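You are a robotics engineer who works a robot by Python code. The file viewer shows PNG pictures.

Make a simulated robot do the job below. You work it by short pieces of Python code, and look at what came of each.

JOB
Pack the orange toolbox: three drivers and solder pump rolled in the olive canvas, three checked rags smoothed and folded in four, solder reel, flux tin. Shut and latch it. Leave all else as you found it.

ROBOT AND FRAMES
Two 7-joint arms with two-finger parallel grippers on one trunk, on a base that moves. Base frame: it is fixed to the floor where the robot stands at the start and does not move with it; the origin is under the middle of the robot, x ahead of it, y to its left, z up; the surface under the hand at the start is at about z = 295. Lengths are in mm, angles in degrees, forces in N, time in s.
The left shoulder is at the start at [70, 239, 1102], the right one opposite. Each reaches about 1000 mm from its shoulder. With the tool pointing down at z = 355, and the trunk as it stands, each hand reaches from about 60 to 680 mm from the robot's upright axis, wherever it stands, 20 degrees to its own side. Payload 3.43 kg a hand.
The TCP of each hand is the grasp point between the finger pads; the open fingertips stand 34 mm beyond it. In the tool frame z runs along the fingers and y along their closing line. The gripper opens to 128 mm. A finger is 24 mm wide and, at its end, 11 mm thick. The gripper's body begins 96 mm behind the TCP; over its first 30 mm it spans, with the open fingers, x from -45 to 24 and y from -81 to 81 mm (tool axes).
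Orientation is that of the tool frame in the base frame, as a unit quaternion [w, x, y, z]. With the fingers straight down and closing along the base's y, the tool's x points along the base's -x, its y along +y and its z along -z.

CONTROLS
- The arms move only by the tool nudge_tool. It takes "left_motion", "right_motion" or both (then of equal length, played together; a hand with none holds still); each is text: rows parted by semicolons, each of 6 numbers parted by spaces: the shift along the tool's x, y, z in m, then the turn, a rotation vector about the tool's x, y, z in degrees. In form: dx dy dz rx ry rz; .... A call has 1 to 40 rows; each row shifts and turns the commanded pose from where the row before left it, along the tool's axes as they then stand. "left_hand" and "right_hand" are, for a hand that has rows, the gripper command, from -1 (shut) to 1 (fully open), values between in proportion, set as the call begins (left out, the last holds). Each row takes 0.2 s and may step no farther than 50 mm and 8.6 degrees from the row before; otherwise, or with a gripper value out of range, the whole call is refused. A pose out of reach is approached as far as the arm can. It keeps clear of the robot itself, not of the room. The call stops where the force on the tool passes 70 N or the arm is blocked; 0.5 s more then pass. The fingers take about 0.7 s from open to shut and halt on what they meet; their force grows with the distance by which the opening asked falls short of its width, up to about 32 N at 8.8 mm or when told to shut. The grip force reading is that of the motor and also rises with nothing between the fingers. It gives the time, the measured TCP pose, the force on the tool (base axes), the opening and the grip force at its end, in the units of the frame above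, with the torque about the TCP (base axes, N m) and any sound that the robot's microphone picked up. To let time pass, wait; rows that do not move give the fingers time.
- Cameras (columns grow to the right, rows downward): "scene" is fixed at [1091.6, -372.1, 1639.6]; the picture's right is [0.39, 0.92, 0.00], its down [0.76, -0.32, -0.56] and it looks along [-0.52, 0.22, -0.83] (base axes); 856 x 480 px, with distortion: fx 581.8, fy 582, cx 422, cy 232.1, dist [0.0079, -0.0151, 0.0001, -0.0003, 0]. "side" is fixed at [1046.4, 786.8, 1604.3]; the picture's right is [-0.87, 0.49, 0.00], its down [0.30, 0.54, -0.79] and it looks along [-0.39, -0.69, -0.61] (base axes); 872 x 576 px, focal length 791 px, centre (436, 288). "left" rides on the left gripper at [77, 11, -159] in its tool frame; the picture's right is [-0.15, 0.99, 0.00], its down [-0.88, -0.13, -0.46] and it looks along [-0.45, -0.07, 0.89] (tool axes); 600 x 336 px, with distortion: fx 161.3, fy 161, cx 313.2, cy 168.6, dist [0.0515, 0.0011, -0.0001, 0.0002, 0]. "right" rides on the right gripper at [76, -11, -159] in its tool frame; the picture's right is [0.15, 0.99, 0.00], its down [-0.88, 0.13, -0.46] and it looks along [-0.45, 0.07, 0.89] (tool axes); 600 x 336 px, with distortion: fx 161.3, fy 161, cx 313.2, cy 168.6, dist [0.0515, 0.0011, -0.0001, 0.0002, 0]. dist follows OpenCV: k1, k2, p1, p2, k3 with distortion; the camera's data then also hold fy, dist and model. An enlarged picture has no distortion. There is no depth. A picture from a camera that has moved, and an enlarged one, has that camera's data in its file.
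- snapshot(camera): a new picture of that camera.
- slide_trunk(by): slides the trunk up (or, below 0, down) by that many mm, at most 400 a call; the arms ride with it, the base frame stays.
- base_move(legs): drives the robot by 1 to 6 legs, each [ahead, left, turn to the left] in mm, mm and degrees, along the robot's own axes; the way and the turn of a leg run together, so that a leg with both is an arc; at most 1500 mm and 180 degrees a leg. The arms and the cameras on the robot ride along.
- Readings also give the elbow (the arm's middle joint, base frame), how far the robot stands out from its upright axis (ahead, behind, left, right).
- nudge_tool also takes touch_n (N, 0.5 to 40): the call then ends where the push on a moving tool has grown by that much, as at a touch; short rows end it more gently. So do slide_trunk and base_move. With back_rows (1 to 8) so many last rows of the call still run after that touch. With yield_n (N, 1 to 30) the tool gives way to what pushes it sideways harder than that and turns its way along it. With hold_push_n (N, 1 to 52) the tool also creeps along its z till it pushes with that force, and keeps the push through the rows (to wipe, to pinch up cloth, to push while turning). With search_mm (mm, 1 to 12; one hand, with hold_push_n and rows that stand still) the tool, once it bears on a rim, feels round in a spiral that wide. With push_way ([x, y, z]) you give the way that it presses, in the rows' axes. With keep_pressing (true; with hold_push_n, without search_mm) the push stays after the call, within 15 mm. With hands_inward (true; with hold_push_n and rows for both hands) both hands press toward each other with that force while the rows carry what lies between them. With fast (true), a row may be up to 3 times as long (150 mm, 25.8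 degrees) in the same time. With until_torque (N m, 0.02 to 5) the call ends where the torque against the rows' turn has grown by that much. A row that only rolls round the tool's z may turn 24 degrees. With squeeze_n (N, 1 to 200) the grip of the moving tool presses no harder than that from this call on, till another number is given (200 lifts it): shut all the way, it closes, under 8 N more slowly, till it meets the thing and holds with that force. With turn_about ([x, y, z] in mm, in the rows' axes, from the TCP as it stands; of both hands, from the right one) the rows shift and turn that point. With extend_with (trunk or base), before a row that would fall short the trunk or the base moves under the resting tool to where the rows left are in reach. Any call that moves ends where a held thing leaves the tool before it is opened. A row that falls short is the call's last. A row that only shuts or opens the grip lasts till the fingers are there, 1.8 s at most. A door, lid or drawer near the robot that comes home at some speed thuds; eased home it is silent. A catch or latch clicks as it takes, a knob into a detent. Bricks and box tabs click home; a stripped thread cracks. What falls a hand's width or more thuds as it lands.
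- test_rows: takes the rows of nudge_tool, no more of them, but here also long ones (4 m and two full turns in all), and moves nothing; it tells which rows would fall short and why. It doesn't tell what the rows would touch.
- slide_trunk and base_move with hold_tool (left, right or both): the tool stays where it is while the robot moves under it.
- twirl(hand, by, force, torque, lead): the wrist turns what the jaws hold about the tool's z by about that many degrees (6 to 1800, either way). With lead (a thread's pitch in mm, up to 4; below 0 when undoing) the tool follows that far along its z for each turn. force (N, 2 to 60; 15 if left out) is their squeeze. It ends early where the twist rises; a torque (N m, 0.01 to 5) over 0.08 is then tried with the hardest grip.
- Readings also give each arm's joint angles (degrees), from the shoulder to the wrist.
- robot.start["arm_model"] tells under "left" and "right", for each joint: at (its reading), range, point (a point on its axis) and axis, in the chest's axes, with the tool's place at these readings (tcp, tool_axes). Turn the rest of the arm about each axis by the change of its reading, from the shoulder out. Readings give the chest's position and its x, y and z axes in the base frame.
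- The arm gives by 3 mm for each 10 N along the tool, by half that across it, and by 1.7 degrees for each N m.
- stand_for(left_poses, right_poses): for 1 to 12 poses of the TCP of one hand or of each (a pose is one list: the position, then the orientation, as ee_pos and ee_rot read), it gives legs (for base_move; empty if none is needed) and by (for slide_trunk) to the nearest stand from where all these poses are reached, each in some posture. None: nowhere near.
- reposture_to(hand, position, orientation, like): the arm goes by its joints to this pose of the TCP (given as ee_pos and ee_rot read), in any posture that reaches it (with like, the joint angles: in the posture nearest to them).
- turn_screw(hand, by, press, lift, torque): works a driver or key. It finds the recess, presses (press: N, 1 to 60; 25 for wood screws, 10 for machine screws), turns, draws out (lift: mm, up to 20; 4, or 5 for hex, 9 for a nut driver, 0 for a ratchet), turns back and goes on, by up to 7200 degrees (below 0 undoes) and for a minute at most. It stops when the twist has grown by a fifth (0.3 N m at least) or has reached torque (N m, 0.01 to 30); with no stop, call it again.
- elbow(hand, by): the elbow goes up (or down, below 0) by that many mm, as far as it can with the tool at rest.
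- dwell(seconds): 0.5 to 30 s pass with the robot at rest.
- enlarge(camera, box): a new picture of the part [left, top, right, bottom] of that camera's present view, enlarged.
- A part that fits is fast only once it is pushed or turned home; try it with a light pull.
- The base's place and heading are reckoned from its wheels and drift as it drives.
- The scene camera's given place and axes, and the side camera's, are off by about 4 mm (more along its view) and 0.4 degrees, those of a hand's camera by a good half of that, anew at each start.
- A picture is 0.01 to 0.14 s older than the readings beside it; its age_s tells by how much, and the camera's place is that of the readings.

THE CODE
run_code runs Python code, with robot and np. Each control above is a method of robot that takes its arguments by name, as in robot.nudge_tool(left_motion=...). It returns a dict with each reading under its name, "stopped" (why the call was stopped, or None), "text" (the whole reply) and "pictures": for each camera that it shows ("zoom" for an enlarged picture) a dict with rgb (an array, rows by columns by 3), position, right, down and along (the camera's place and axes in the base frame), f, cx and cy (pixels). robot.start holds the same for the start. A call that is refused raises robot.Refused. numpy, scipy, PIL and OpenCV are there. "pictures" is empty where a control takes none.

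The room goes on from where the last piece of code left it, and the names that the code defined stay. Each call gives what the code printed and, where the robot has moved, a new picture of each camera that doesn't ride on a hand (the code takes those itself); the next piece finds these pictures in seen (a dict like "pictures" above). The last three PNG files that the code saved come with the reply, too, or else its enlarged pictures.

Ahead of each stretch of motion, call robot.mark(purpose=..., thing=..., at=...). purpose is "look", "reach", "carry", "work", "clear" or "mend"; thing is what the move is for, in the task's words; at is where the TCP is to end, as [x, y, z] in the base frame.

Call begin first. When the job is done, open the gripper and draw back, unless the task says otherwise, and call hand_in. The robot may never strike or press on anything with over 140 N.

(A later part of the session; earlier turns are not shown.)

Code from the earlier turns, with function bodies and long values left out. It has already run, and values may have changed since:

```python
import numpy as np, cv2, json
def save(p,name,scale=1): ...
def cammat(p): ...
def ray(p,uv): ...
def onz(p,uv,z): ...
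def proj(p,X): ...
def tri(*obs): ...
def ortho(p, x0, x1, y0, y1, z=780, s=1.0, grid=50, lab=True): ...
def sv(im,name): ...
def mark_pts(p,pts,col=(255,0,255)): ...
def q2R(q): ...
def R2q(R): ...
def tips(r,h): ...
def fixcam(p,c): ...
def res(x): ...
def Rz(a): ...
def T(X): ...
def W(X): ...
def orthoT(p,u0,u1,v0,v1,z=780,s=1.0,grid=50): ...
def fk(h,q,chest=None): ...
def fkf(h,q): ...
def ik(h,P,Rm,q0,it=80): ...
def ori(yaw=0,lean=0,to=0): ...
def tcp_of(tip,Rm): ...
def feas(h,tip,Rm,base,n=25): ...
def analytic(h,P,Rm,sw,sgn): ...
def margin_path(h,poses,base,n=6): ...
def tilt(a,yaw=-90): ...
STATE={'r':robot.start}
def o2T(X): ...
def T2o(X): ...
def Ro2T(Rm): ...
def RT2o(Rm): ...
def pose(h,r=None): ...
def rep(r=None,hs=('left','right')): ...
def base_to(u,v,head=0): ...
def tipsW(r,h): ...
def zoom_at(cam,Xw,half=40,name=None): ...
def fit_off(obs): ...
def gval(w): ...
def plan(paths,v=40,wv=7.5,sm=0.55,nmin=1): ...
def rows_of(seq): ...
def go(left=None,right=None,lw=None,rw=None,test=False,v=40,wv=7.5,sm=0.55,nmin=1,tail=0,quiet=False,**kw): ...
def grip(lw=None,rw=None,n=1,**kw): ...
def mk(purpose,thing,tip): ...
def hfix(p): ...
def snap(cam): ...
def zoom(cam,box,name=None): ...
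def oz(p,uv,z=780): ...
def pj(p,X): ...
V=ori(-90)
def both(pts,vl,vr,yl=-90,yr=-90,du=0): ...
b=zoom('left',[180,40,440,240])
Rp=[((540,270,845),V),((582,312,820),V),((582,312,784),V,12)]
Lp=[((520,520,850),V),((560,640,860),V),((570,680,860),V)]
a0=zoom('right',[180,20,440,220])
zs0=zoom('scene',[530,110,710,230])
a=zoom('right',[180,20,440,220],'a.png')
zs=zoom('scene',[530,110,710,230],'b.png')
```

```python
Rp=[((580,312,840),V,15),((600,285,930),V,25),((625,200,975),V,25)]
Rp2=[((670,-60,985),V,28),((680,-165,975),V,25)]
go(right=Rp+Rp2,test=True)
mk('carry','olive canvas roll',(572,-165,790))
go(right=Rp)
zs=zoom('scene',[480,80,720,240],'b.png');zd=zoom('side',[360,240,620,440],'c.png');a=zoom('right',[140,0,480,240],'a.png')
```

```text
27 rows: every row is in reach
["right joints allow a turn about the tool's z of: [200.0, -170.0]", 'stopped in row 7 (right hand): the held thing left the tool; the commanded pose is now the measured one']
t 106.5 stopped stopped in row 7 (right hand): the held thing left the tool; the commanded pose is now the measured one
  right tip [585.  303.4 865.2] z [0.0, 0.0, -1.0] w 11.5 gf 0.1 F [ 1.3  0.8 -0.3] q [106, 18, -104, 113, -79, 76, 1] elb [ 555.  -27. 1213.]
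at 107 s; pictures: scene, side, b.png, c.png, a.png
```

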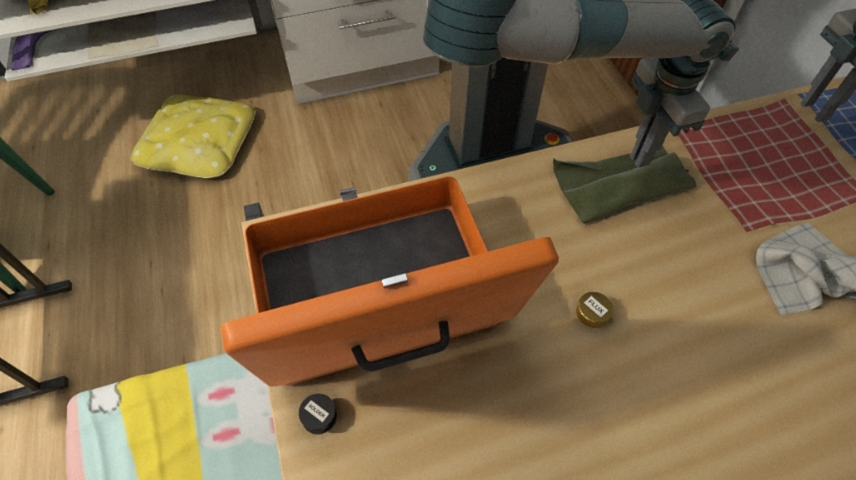

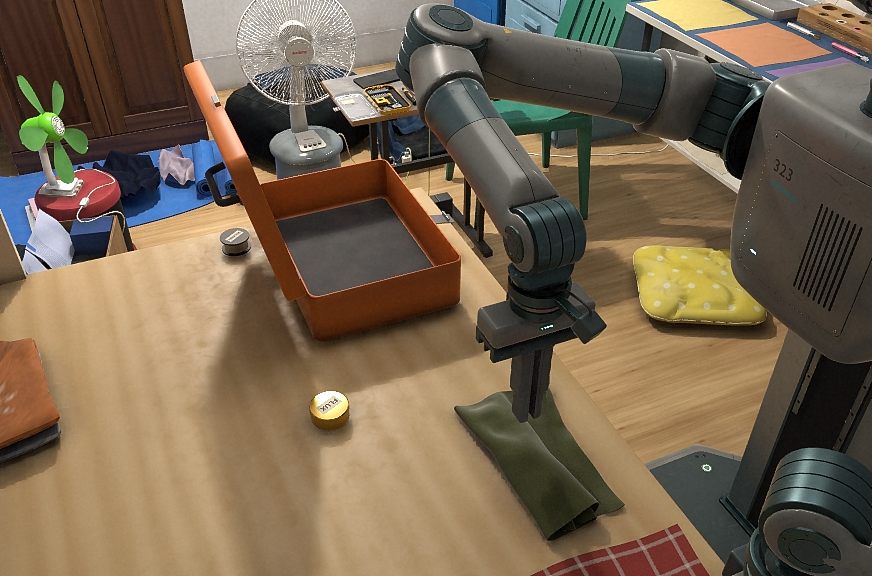

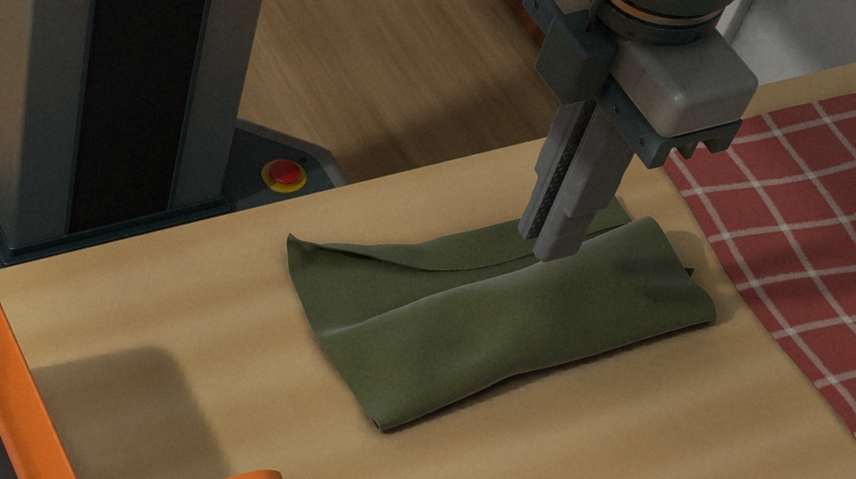

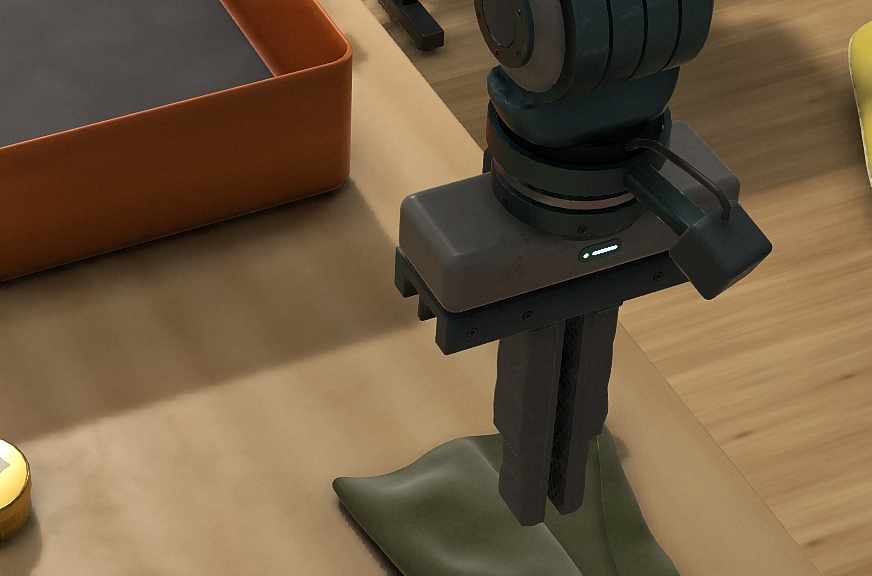

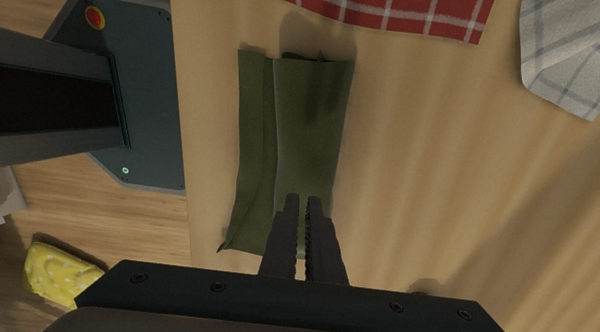

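```python
rep()
zs=zoom('scene',[540,130,710,235]);zd=zoom('side',[440,370,650,560],'c.png');a=zoom('right',[250,20,370,190]);
sv(np.hstack([orthoT(zs,470,660,170,460,z=790,s=2.5,grid=20),orthoT(a,470,660,170,460,z=790,s=2.5,grid=20)]),'b.png')
zd2=zoom('side',[530,480,630,550],'a.png')
```

```text
t 106.5 stopped stopped in row 7 (right hand): the held thing left the tool; the commanded pose is now the measured one
  left tip [570.5 679.3 859.5] z [-0.0, -0.0, -1.0] w 30.2 gf 0.1 F [2.  2.1 0.2] q [102, 66, -100, 122, 95, -88, -35] elb [ 348.  937. 1139.]
  right tip [585.  303.4 865.2] z [0.0, 0.0, -1.0] w 11.5 gf 0.1 F [ 1.3  0.8 -0.3] q [106, 18, -104, 113, -79, 76, 1] elb [ 555.  -27. 1213.]
at 107 s; pictures: c.png, b.png, a.png
```

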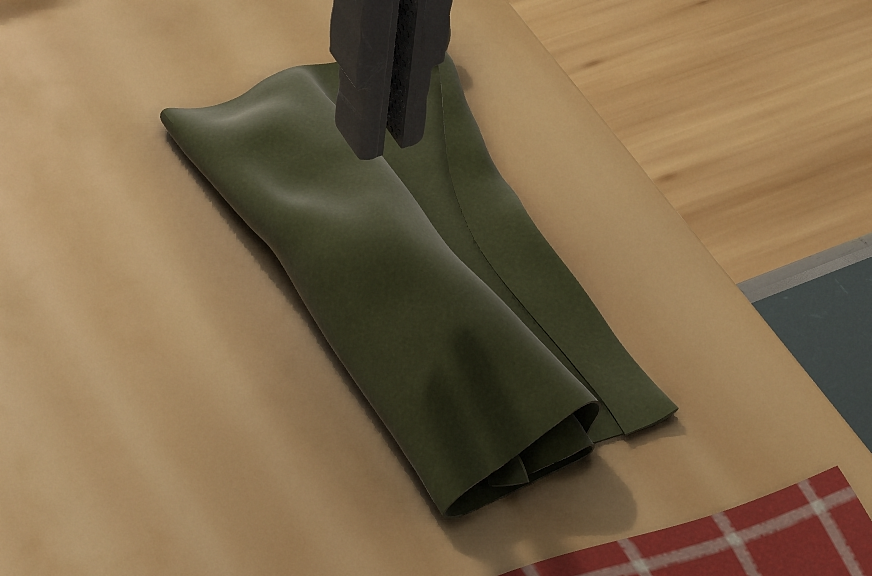

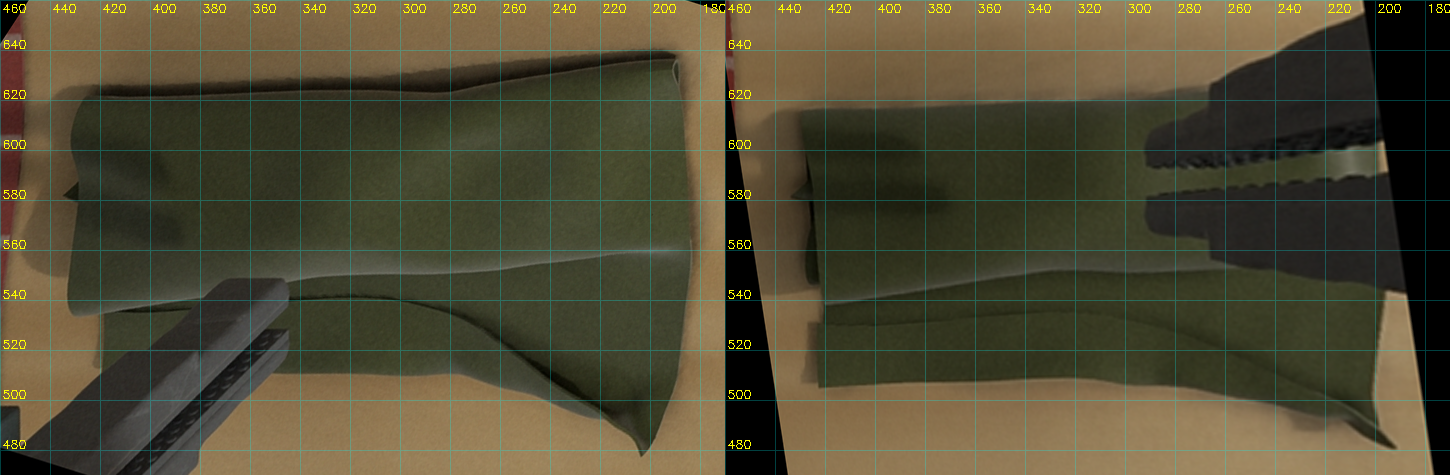

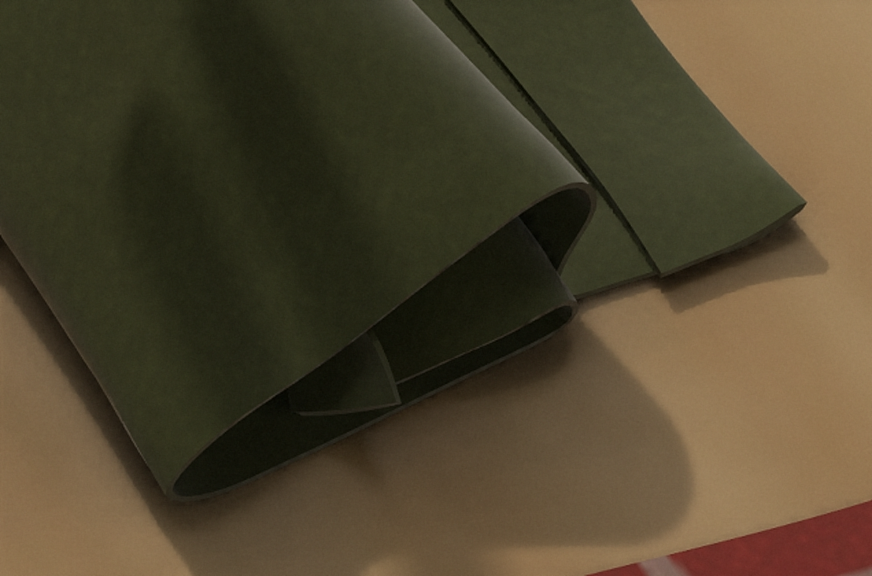

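```python
mk('mend','olive canvas roll',(589,313,784))
go(right=[((589,313,830),V,20),((589,313,784),V,12)],rw=83,squeeze_n=200)
for k in range(3):
    r=grip(rw=0,n=2)
    if not r['stopped']: break
zs=zoom('scene',[530,110,710,230],'b.png');zd=zoom('side',[440,360,660,540],'c.png');a=zoom('right',[180,20,440,220],'a.png')
```

```text
["right joints allow a turn about the tool's z of: [170.0, -170.0]"]
t 108.8 stopped None
  right tip [589.3 312.9 784.3] z [0.0, -0.0, -1.0] w 82.5 gf 0.1 F [0.4 0.1 0. ] q [99, 16, -109, 111, -88, 72, 3] elb [ 571.  -10. 1159.]
["right joints allow a turn about the tool's z of: [170.0, -170.0]"]
t 110.4 stopped None
  right tip [589.1 313.3 784.8] z [0.0, -0.0, -1.0] w 33.0 gf 31.7 F [1.1 0.3 2.2] q [99, 16, -108, 111, -88, 72, 3] elb [ 571.  -10. 1159.]
at 112 s; pictures: scene, side, b.png, c.png, a.png
```

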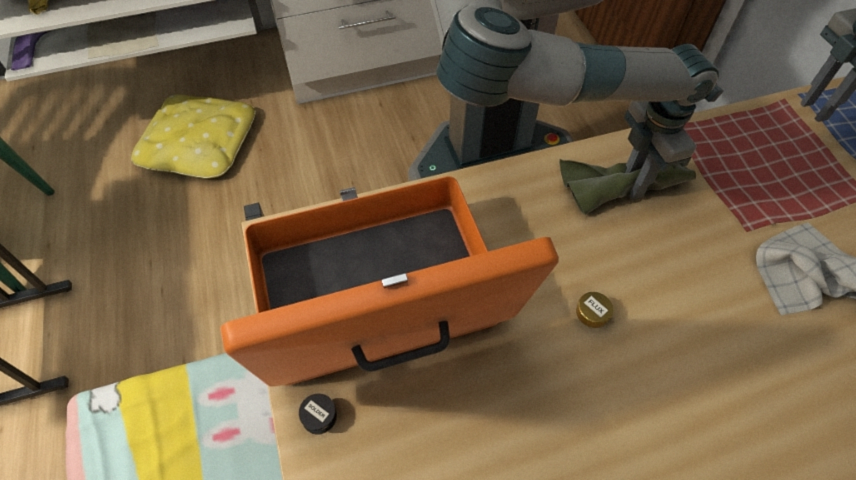

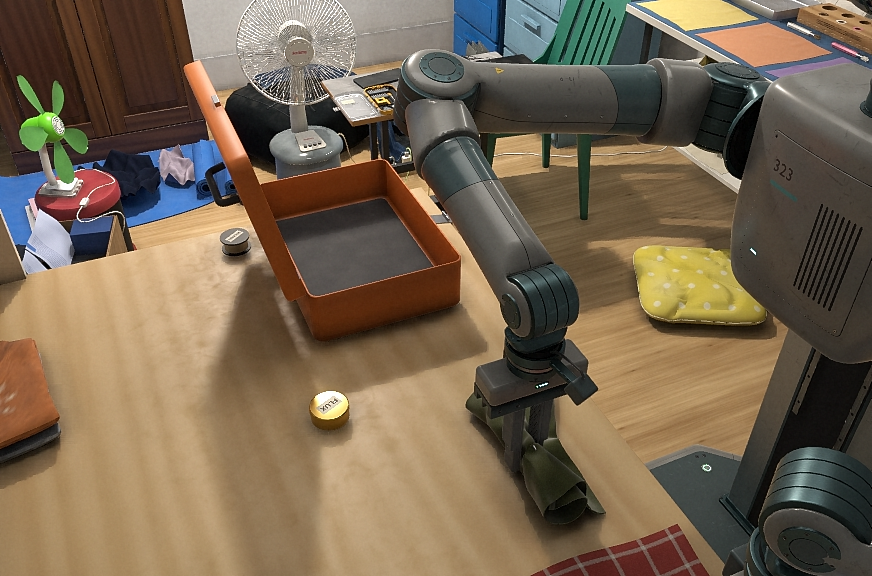

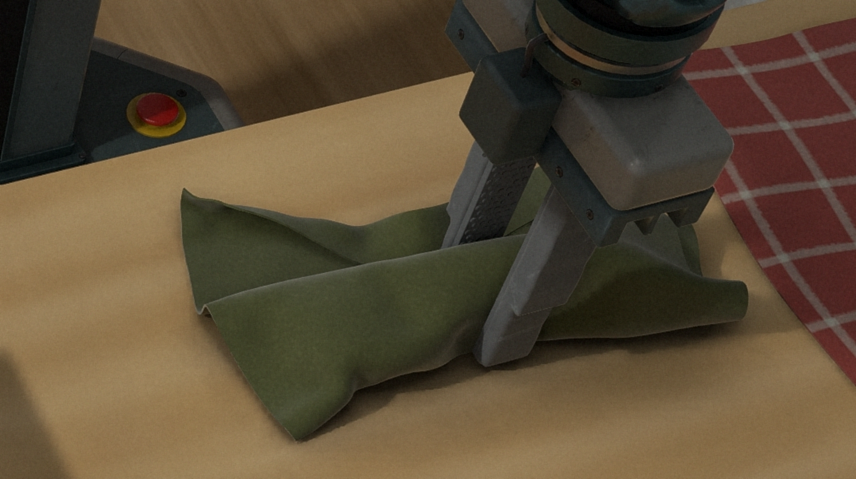

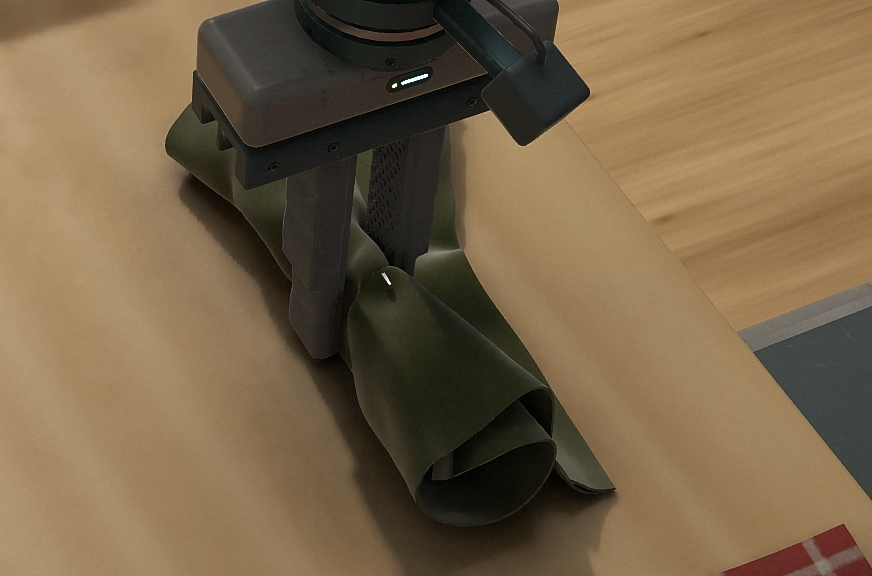

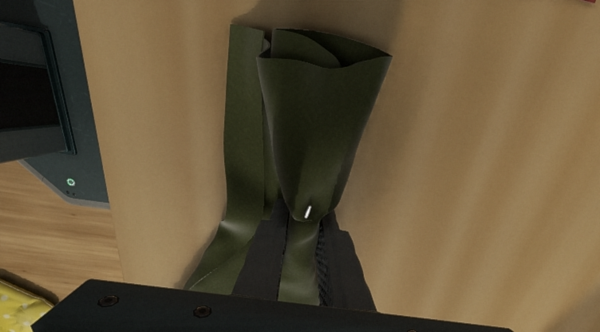

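```python
print(T(tri((zd,(390,286)),(a,(309,206)))[0]),tri((zd,(390,286)),(a,(309,206)))[1],T(tri((zd,(383,273)),(a,(306,217)))[0]))
z_1=zoom('side',[515,430,565,470],'a.png');z_2=zoom('right',[285,115,345,160],'b.png');z_3=zoom('scene',[555,150,645,220],'c.png')
```

```text
[588.  339.9 836.6] [0.7, 0.7] [587.4 333.2 836.7]
at 112 s; pictures: a.png, b.png, c.png
```

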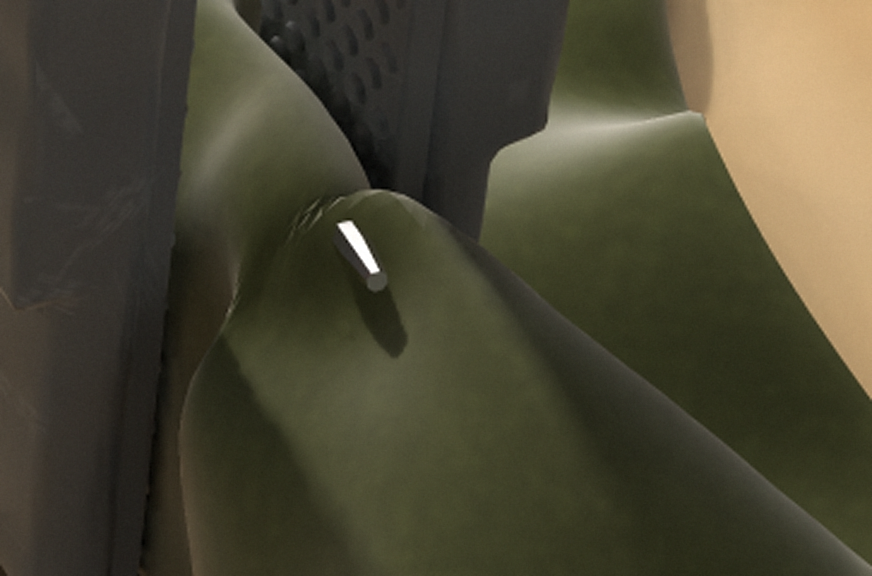

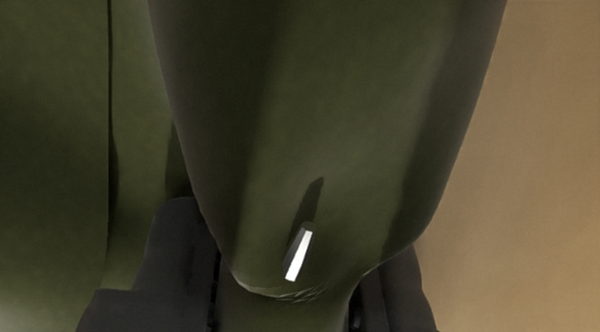

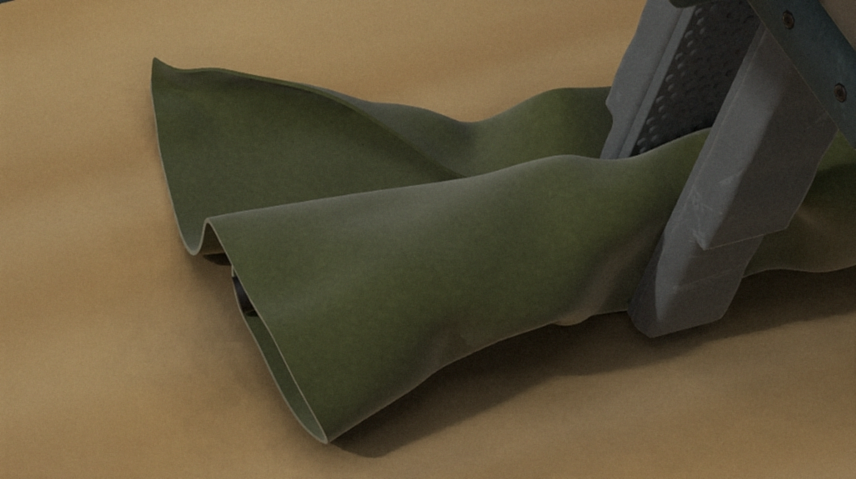

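```python
mk('mend','olive canvas roll',(589,313,870))
grip(rw=50,n=1);
go(right=[((589,313,800),V,8),((589,300,880),V,25)],rw=78)
zs=zoom('scene',[540,130,710,235],'b.png');zd=zoom('side',[440,370,650,560],'c.png');a=zoom('right',[230,20,390,200],'a.png')
```

```text
["right joints allow a turn about the tool's z of: [170.0, -170.0]"]
t 112.3 stopped None
  right tip [589.  313.1 784. ] z [0.0, -0.0, -1.0] w 50.4 gf 0.1 F [ 0.8 -0.5  0.6] q [99, 16, -108, 111, -88, 72, 3] elb [ 571.   -9. 1159.]
["right joints allow a turn about the tool's z of: [200.0, -170.0]"]
t 114.7 stopped None
  right tip [589.3 299.6 879.9] z [-0.0, 0.01, -1.0] w 78.3 gf 0.1 F [ 0.6  0.6 -0.1] q [107, 20, -103, 112, -77, 77, 0] elb [ 552.  -34. 1216.]
at 115 s; pictures: scene, side, b.png, c.png, a.png
```

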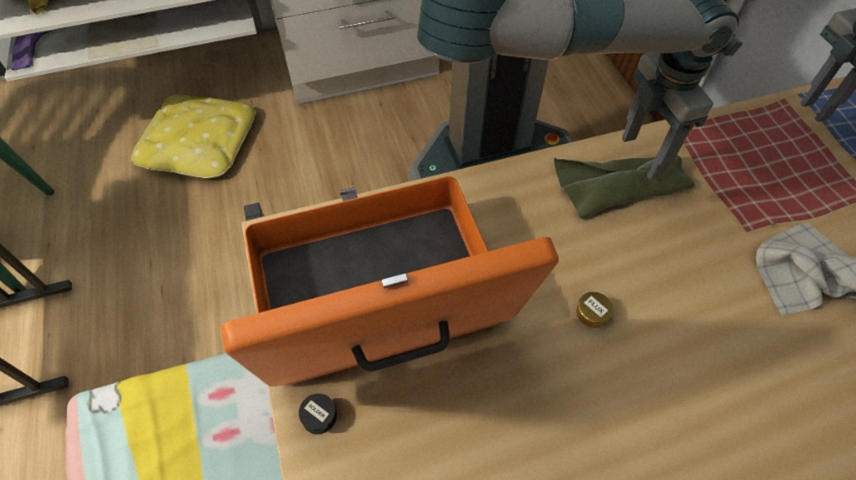

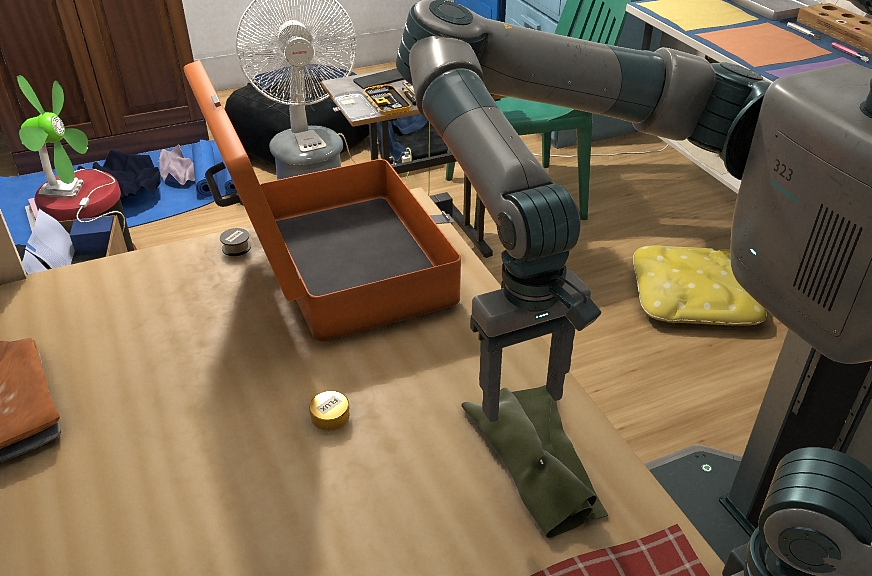

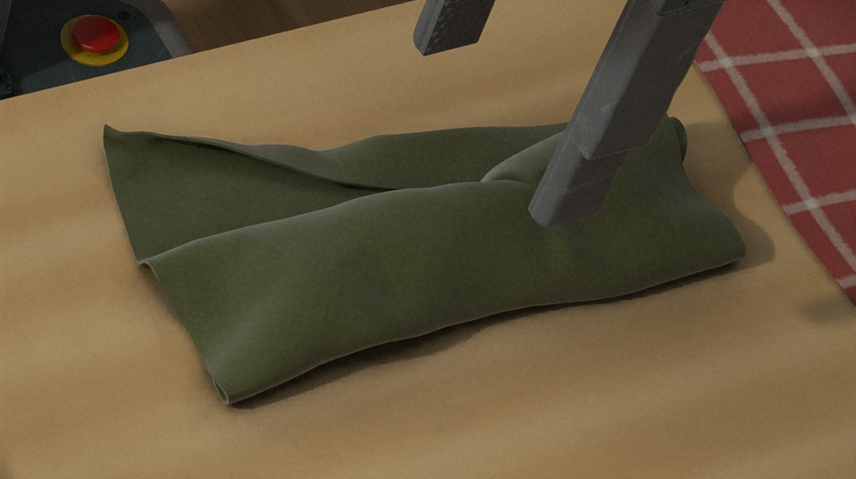

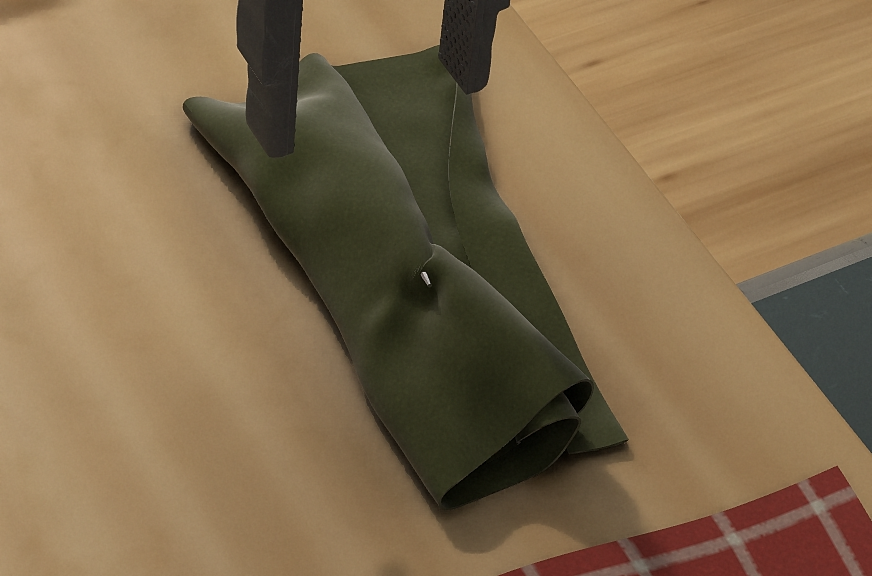

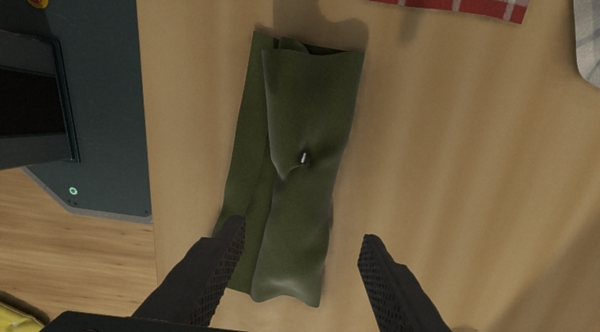

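```python
print('tip',T(tri((zd,(429,285)),(a,(305,154)))[0]))
Lc=zoom('left',[100,150,330,300]) 
sv(np.vstack([orthoT(zs,460,650,170,460,z=783,s=3,grid=10),orthoT(zd,460,650,170,460,z=783,s=3,grid=10)]),'b.png')
sv(orthoT(a,460,650,170,460,z=783,s=3,grid=10),'a.png')
```

```text
tip [581.9 349.4 816.8]
at 115 s; pictures: b.png, a.png
```

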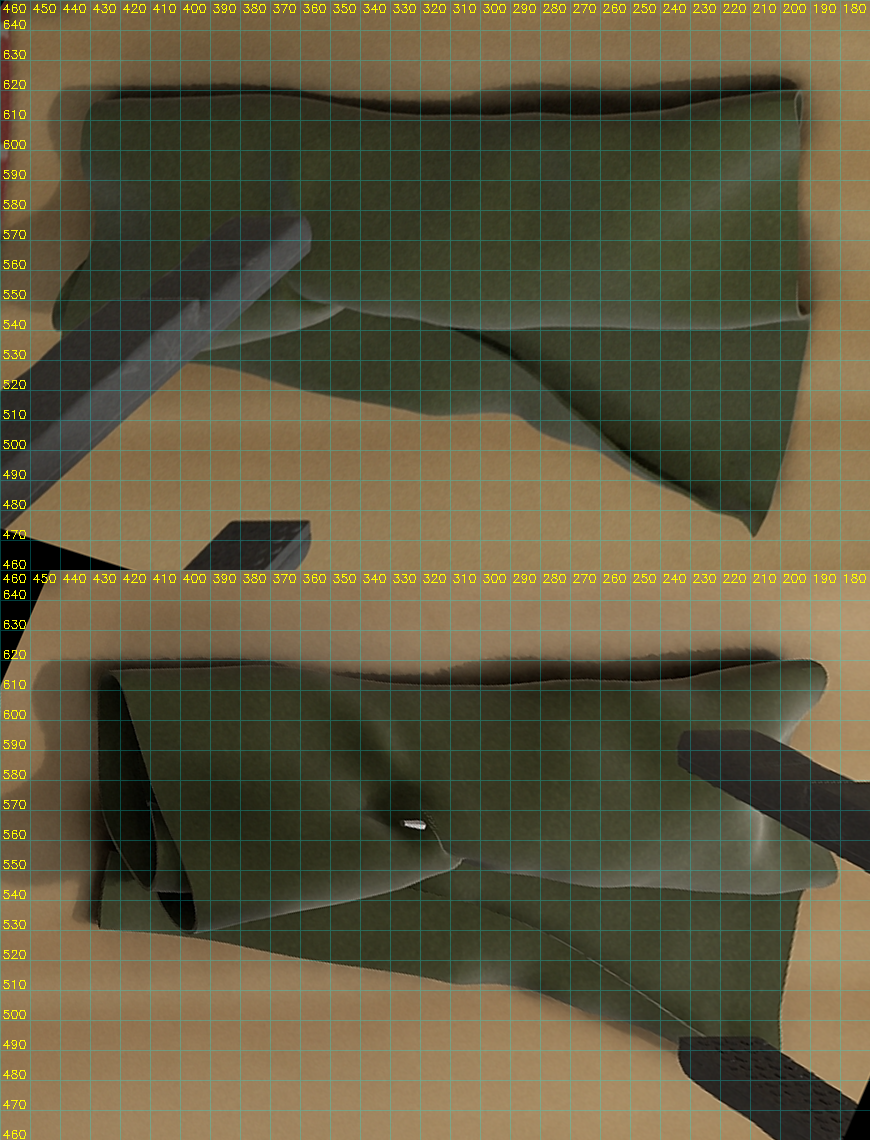

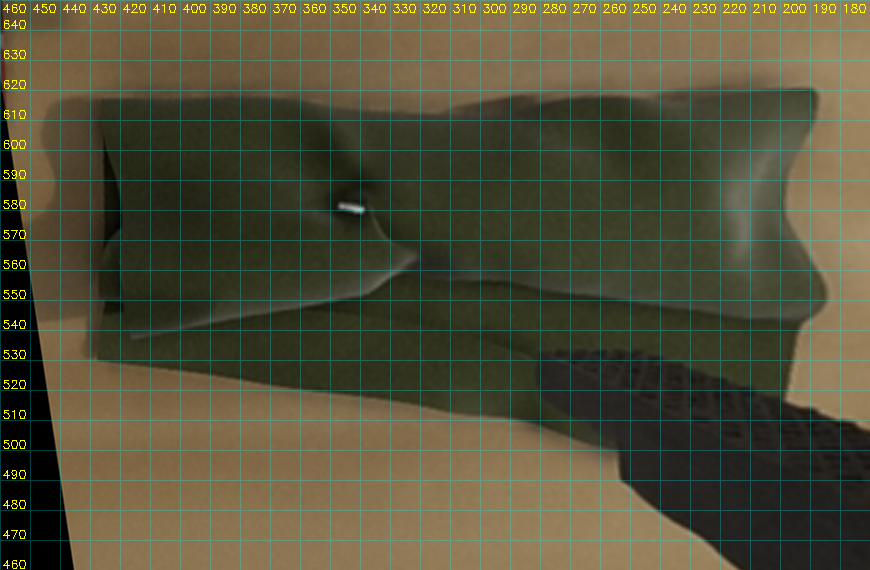

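```python
V0=ori(0)
Rp=[((540,250,860),ori(-45)),((499,223,825),V0),((498,223,782.5),V0,12)]
Lp=[((545,530,860),ori(-45)),((527,392,825),V0),((528,388,784),V0,12)]
go(left=Lp,right=Rp,test=True)
mk('mend','olive canvas',(498,223,782))
go(left=Lp,right=Rp,lw=30,rw=30)
a=zoom('right',[220,70,400,190]);b=zoom('left',[220,70,400,190]);sv(np.vstack([a['rgb'],b['rgb']]),'a.png')
zs=zoom('scene',[540,130,710,235],'b.png');zd=zoom('side',[440,370,650,560],'c.png')
```

```text
18 rows: every row is in reach
["left joints allow a turn about the tool's z of: [270.0, -70.0]", "right joints allow a turn about the tool's z of: [250.0, -90.0]"]
t 119.5 stopped None
  left tip [527.6 388.1 784.4] z [-0.0, 0.0, -1.0] w 30.2 gf 0.0 F [-0.2  0.2  0. ] q [94, 26, -103, 126, 86, -79, 100] elb [ 549.  718. 1126.]
  right tip [497.7 223.  782.3] z [-0.0, 0.0, -1.0] w 29.8 gf 0.2 F [ 0.6 -0.1  2.1] q [97, 29, -107, 133, -95, 76, -76] elb [ 542. -101. 1140.]
at 122 s; pictures: scene, side, a.png, b.png, c.png
```

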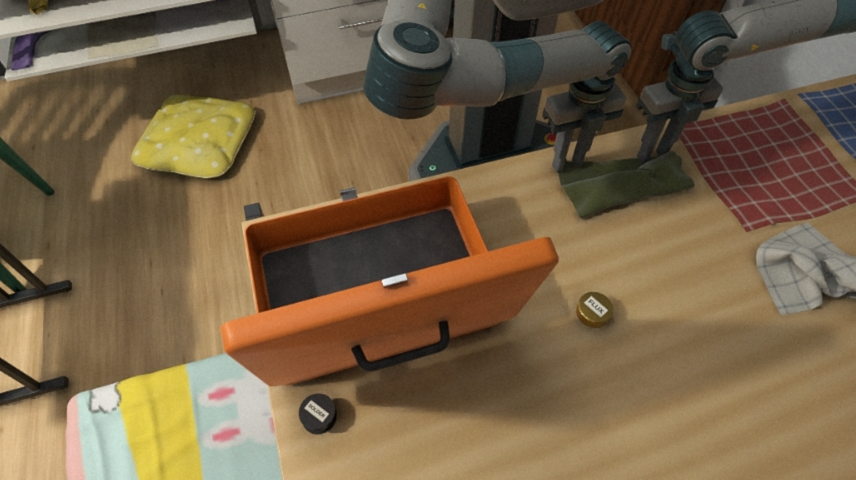

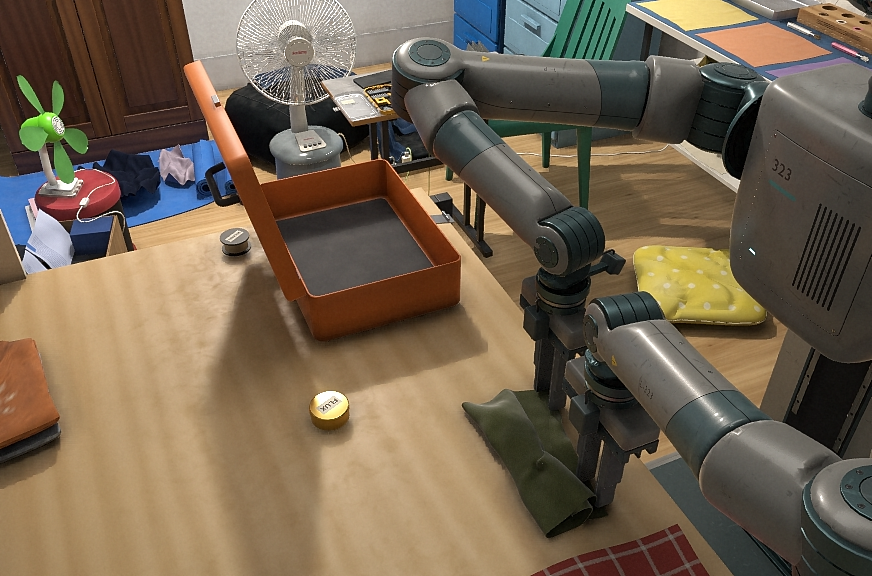

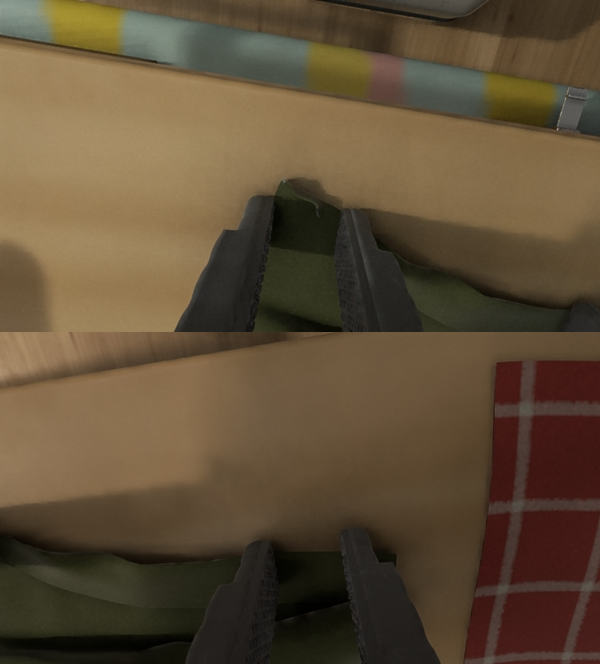

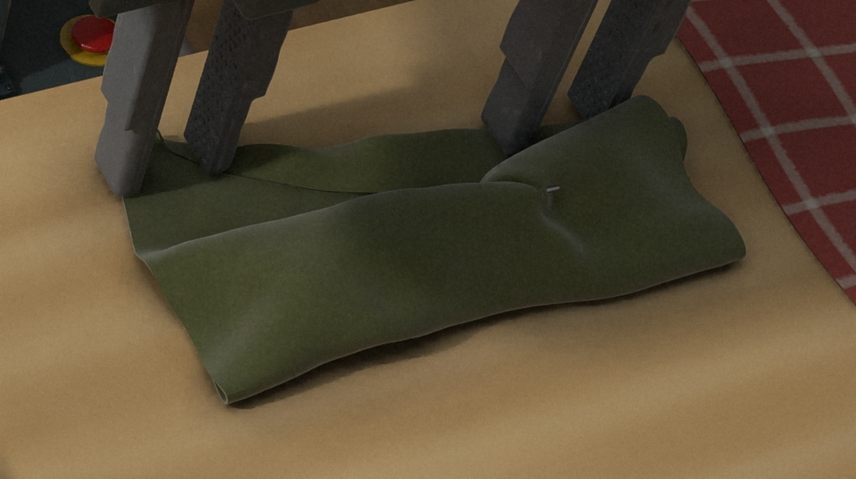

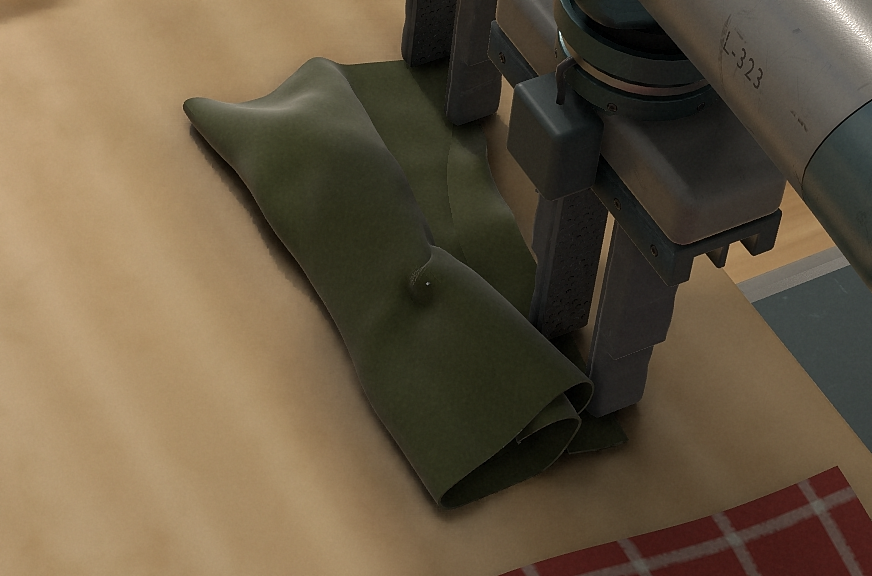

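```python
def pinch(lw=None,rw=None,f=6):
    z='0 0 0 0 0 0';a={}
    if lw is not None: a.update(left_motion=z+';'+z)
    if rw is not None: a.update(right_motion=z+';'+z)
    STATE['r']=robot.nudge_tool(**a,hold_push_n=f);rep(hs=[h for h,w in(('left',lw),('right',rw)) if w is not None])
    return grip(lw=0 if lw is not None else None,rw=0 if rw is not None else None,n=2,hold_push_n=f)
r=pinch(1,1)
if r['left_gripper_width']>0.8 and r['right_gripper_width']>0.8:
    go(left=[((528,388,820),V0,12),((555,388,870),V0,14),((595,386,900),V0,14)],right=[((505,223,820),V0,12),((545,222,870),V0,14),((592,221,900),V0,14)])
a=zoom('right',[160,60,460,260]);b=zoom('left',[160,60,460,260]);sv(np.vstack([a['rgb'],b['rgb']]),'a.png')
zs=zoom('scene',[520,90,720,240],'b.png');zd=zoom('side',[420,330,660,560],'c.png')
```

```text
t 126.4 stopped None
  left tip [527.6 388.2 782. ] z [0.0, 0.0, -1.0] w 30.2 gf 0.0 F [-0.2 -1.3  4.3] q [94, 26, -104, 126, 86, -79, 100] elb [ 549.  718. 1124.]
  right tip [497.6 223.2 782.1] z [0.0, 0.0, -1.0] w 29.8 gf 0.0 F [ 0.5 -0.1  3.8] q [97, 29, -107, 133, -95, 76, -76] elb [ 542. -101. 1140.]
["left joints allow a turn about the tool's z of: [270.0, -70.0]", "right joints allow a turn about the tool's z of: [250.0, -90.0]"]
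t 131.8 stopped None
  left tip [527.4 387.6 782. ] z [0.01, -0.0, -1.0] w 4.0 gf 7.8 F [-0.3 -3.6  5.1] q [94, 26, -103, 127, 86, -78, 100] elb [ 549.  719. 1123.]
  right tip [498.  224.6 782. ] z [0.0, 0.01, -1.0] w 3.4 gf 9.1 F [1.4 4.1 7.1] q [97, 29, -107, 133, -96, 76, -76] elb [ 542. -103. 1138.]
["left joints allow a turn about the tool's z of: [260.0, -90.0]", "right joints allow a turn about the tool's z of: [290.0, -80.0]"]
t 135.4 stopped None
  left tip [596.  385.8 897.4] z [-0.01, 0.01, -1.0] w 3.8 gf 6.8 F [-0.6 -0.6  0.1] q [104, 26, -96, 114, 101, -86, 86] elb [ 540.  718. 1192.]
  right tip [591.6 220.5 897.6] z [-0.0, -0.01, -1.0] w 3.4 gf 9.0 F [-0.3  1.2 -0.6] q [106, 30, -99, 117, -78, 84, -95] elb [ 527. -108. 1204.]
at 136 s; pictures: scene, side, a.png, b.png, c.png
```

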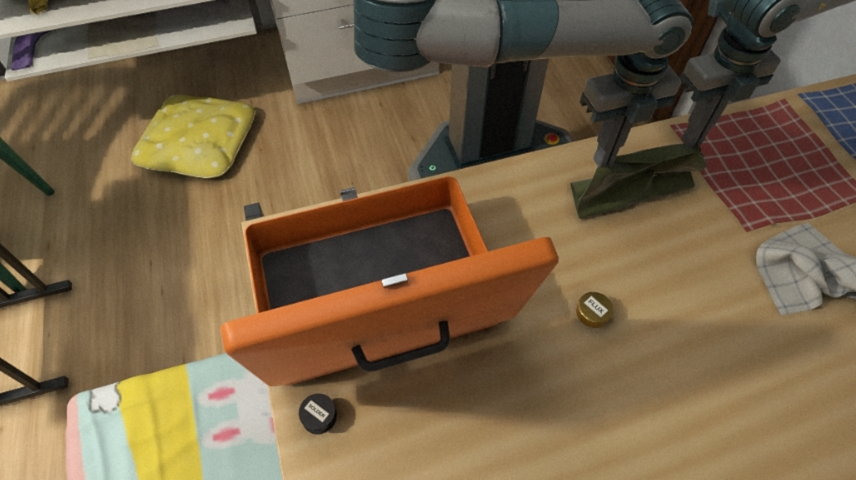

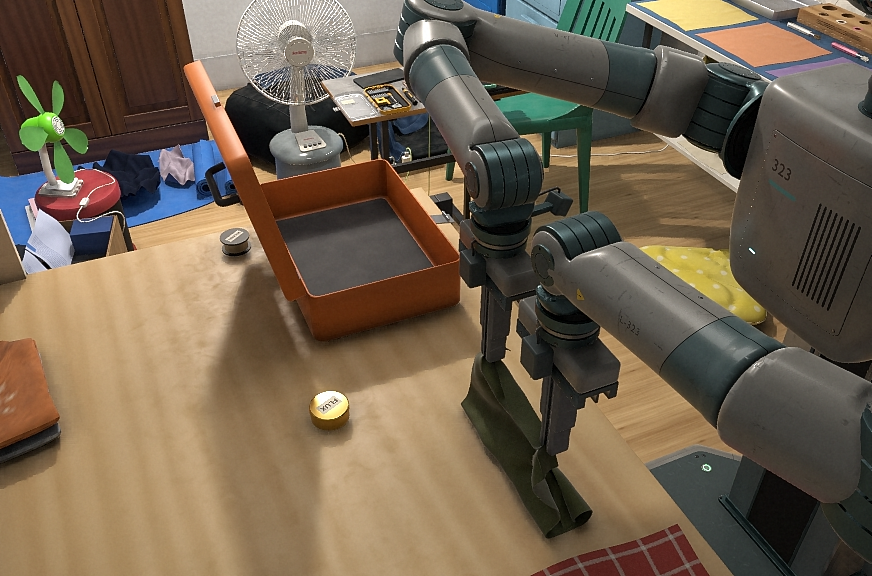

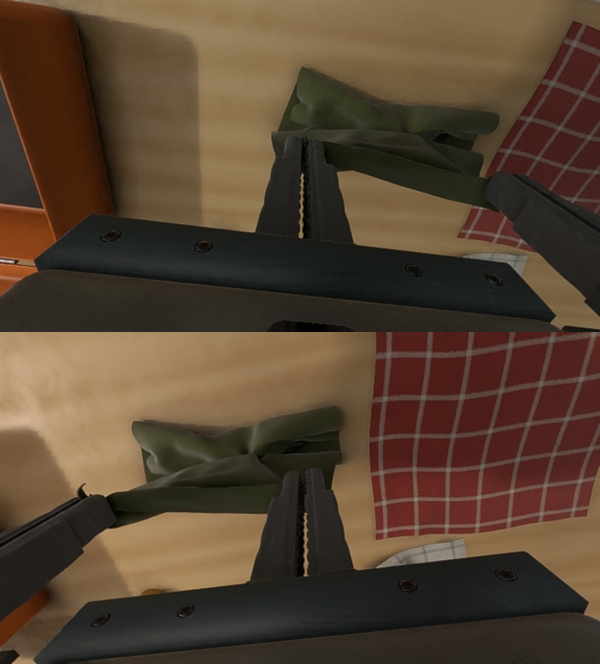

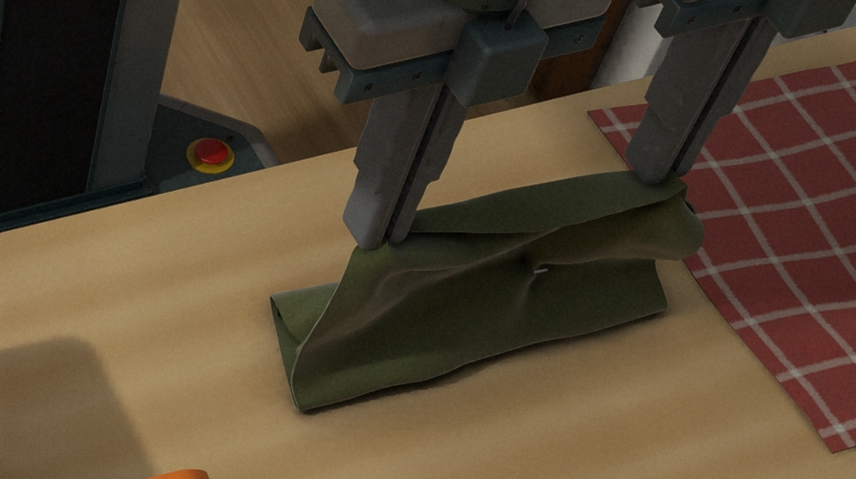

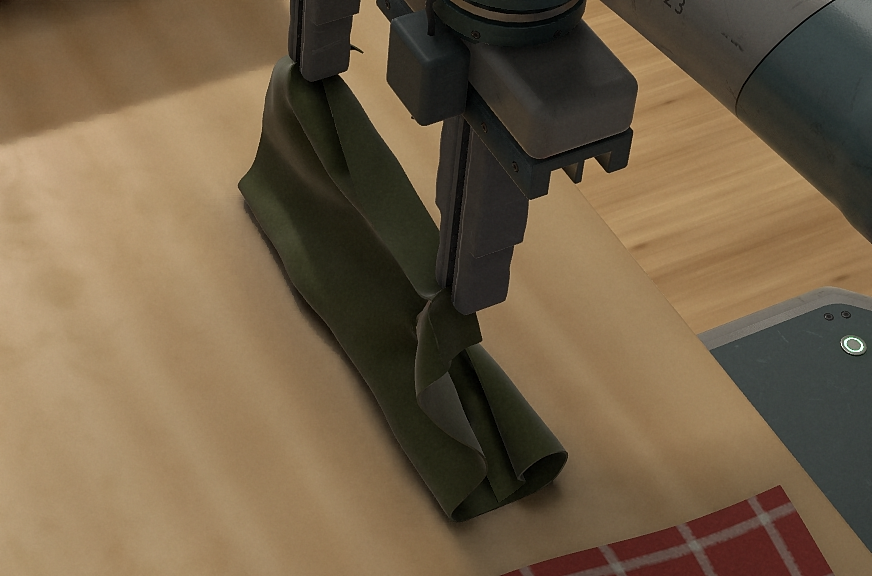

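```python
go(left=[((622,410,915),V0,8),((660,412,915),V0,10)],right=[((618,243,915),V0,8),((656,245,915),V0,10)])
a=zoom('right',[220,60,460,200]);b=zoom('left',[160,60,400,200]);sv(np.vstack([a['rgb'],b['rgb']]),'a.png')
zs=zoom('scene',[540,110,740,260],'b.png');zd=zoom('side',[420,330,660,560],'c.png')
```

```text
["left joints allow a turn about the tool's z of: [240.0, -100.0]", "right joints allow a turn about the tool's z of: [300.0, -70.0]"]
t 138.2 stopped None
  left tip [660.  412.6 914.6] z [-0.0, 0.0, -1.0] w 3.8 gf 7.1 F [-0.1 -0.6 -0.5] q [103, 28, -95, 103, 102, -88, 75] elb [ 536.  728. 1191.]
  right tip [656.4 245.7 915.5] z [0.0, -0.0, -1.0] w 3.4 gf 9.2 F [ 0.3  1.3 -0.3] q [106, 25, -98, 103, -77, 85, -103] elb [ 541.  -74. 1208.]
at 138 s; pictures: scene, side, a.png, b.png, c.png
```

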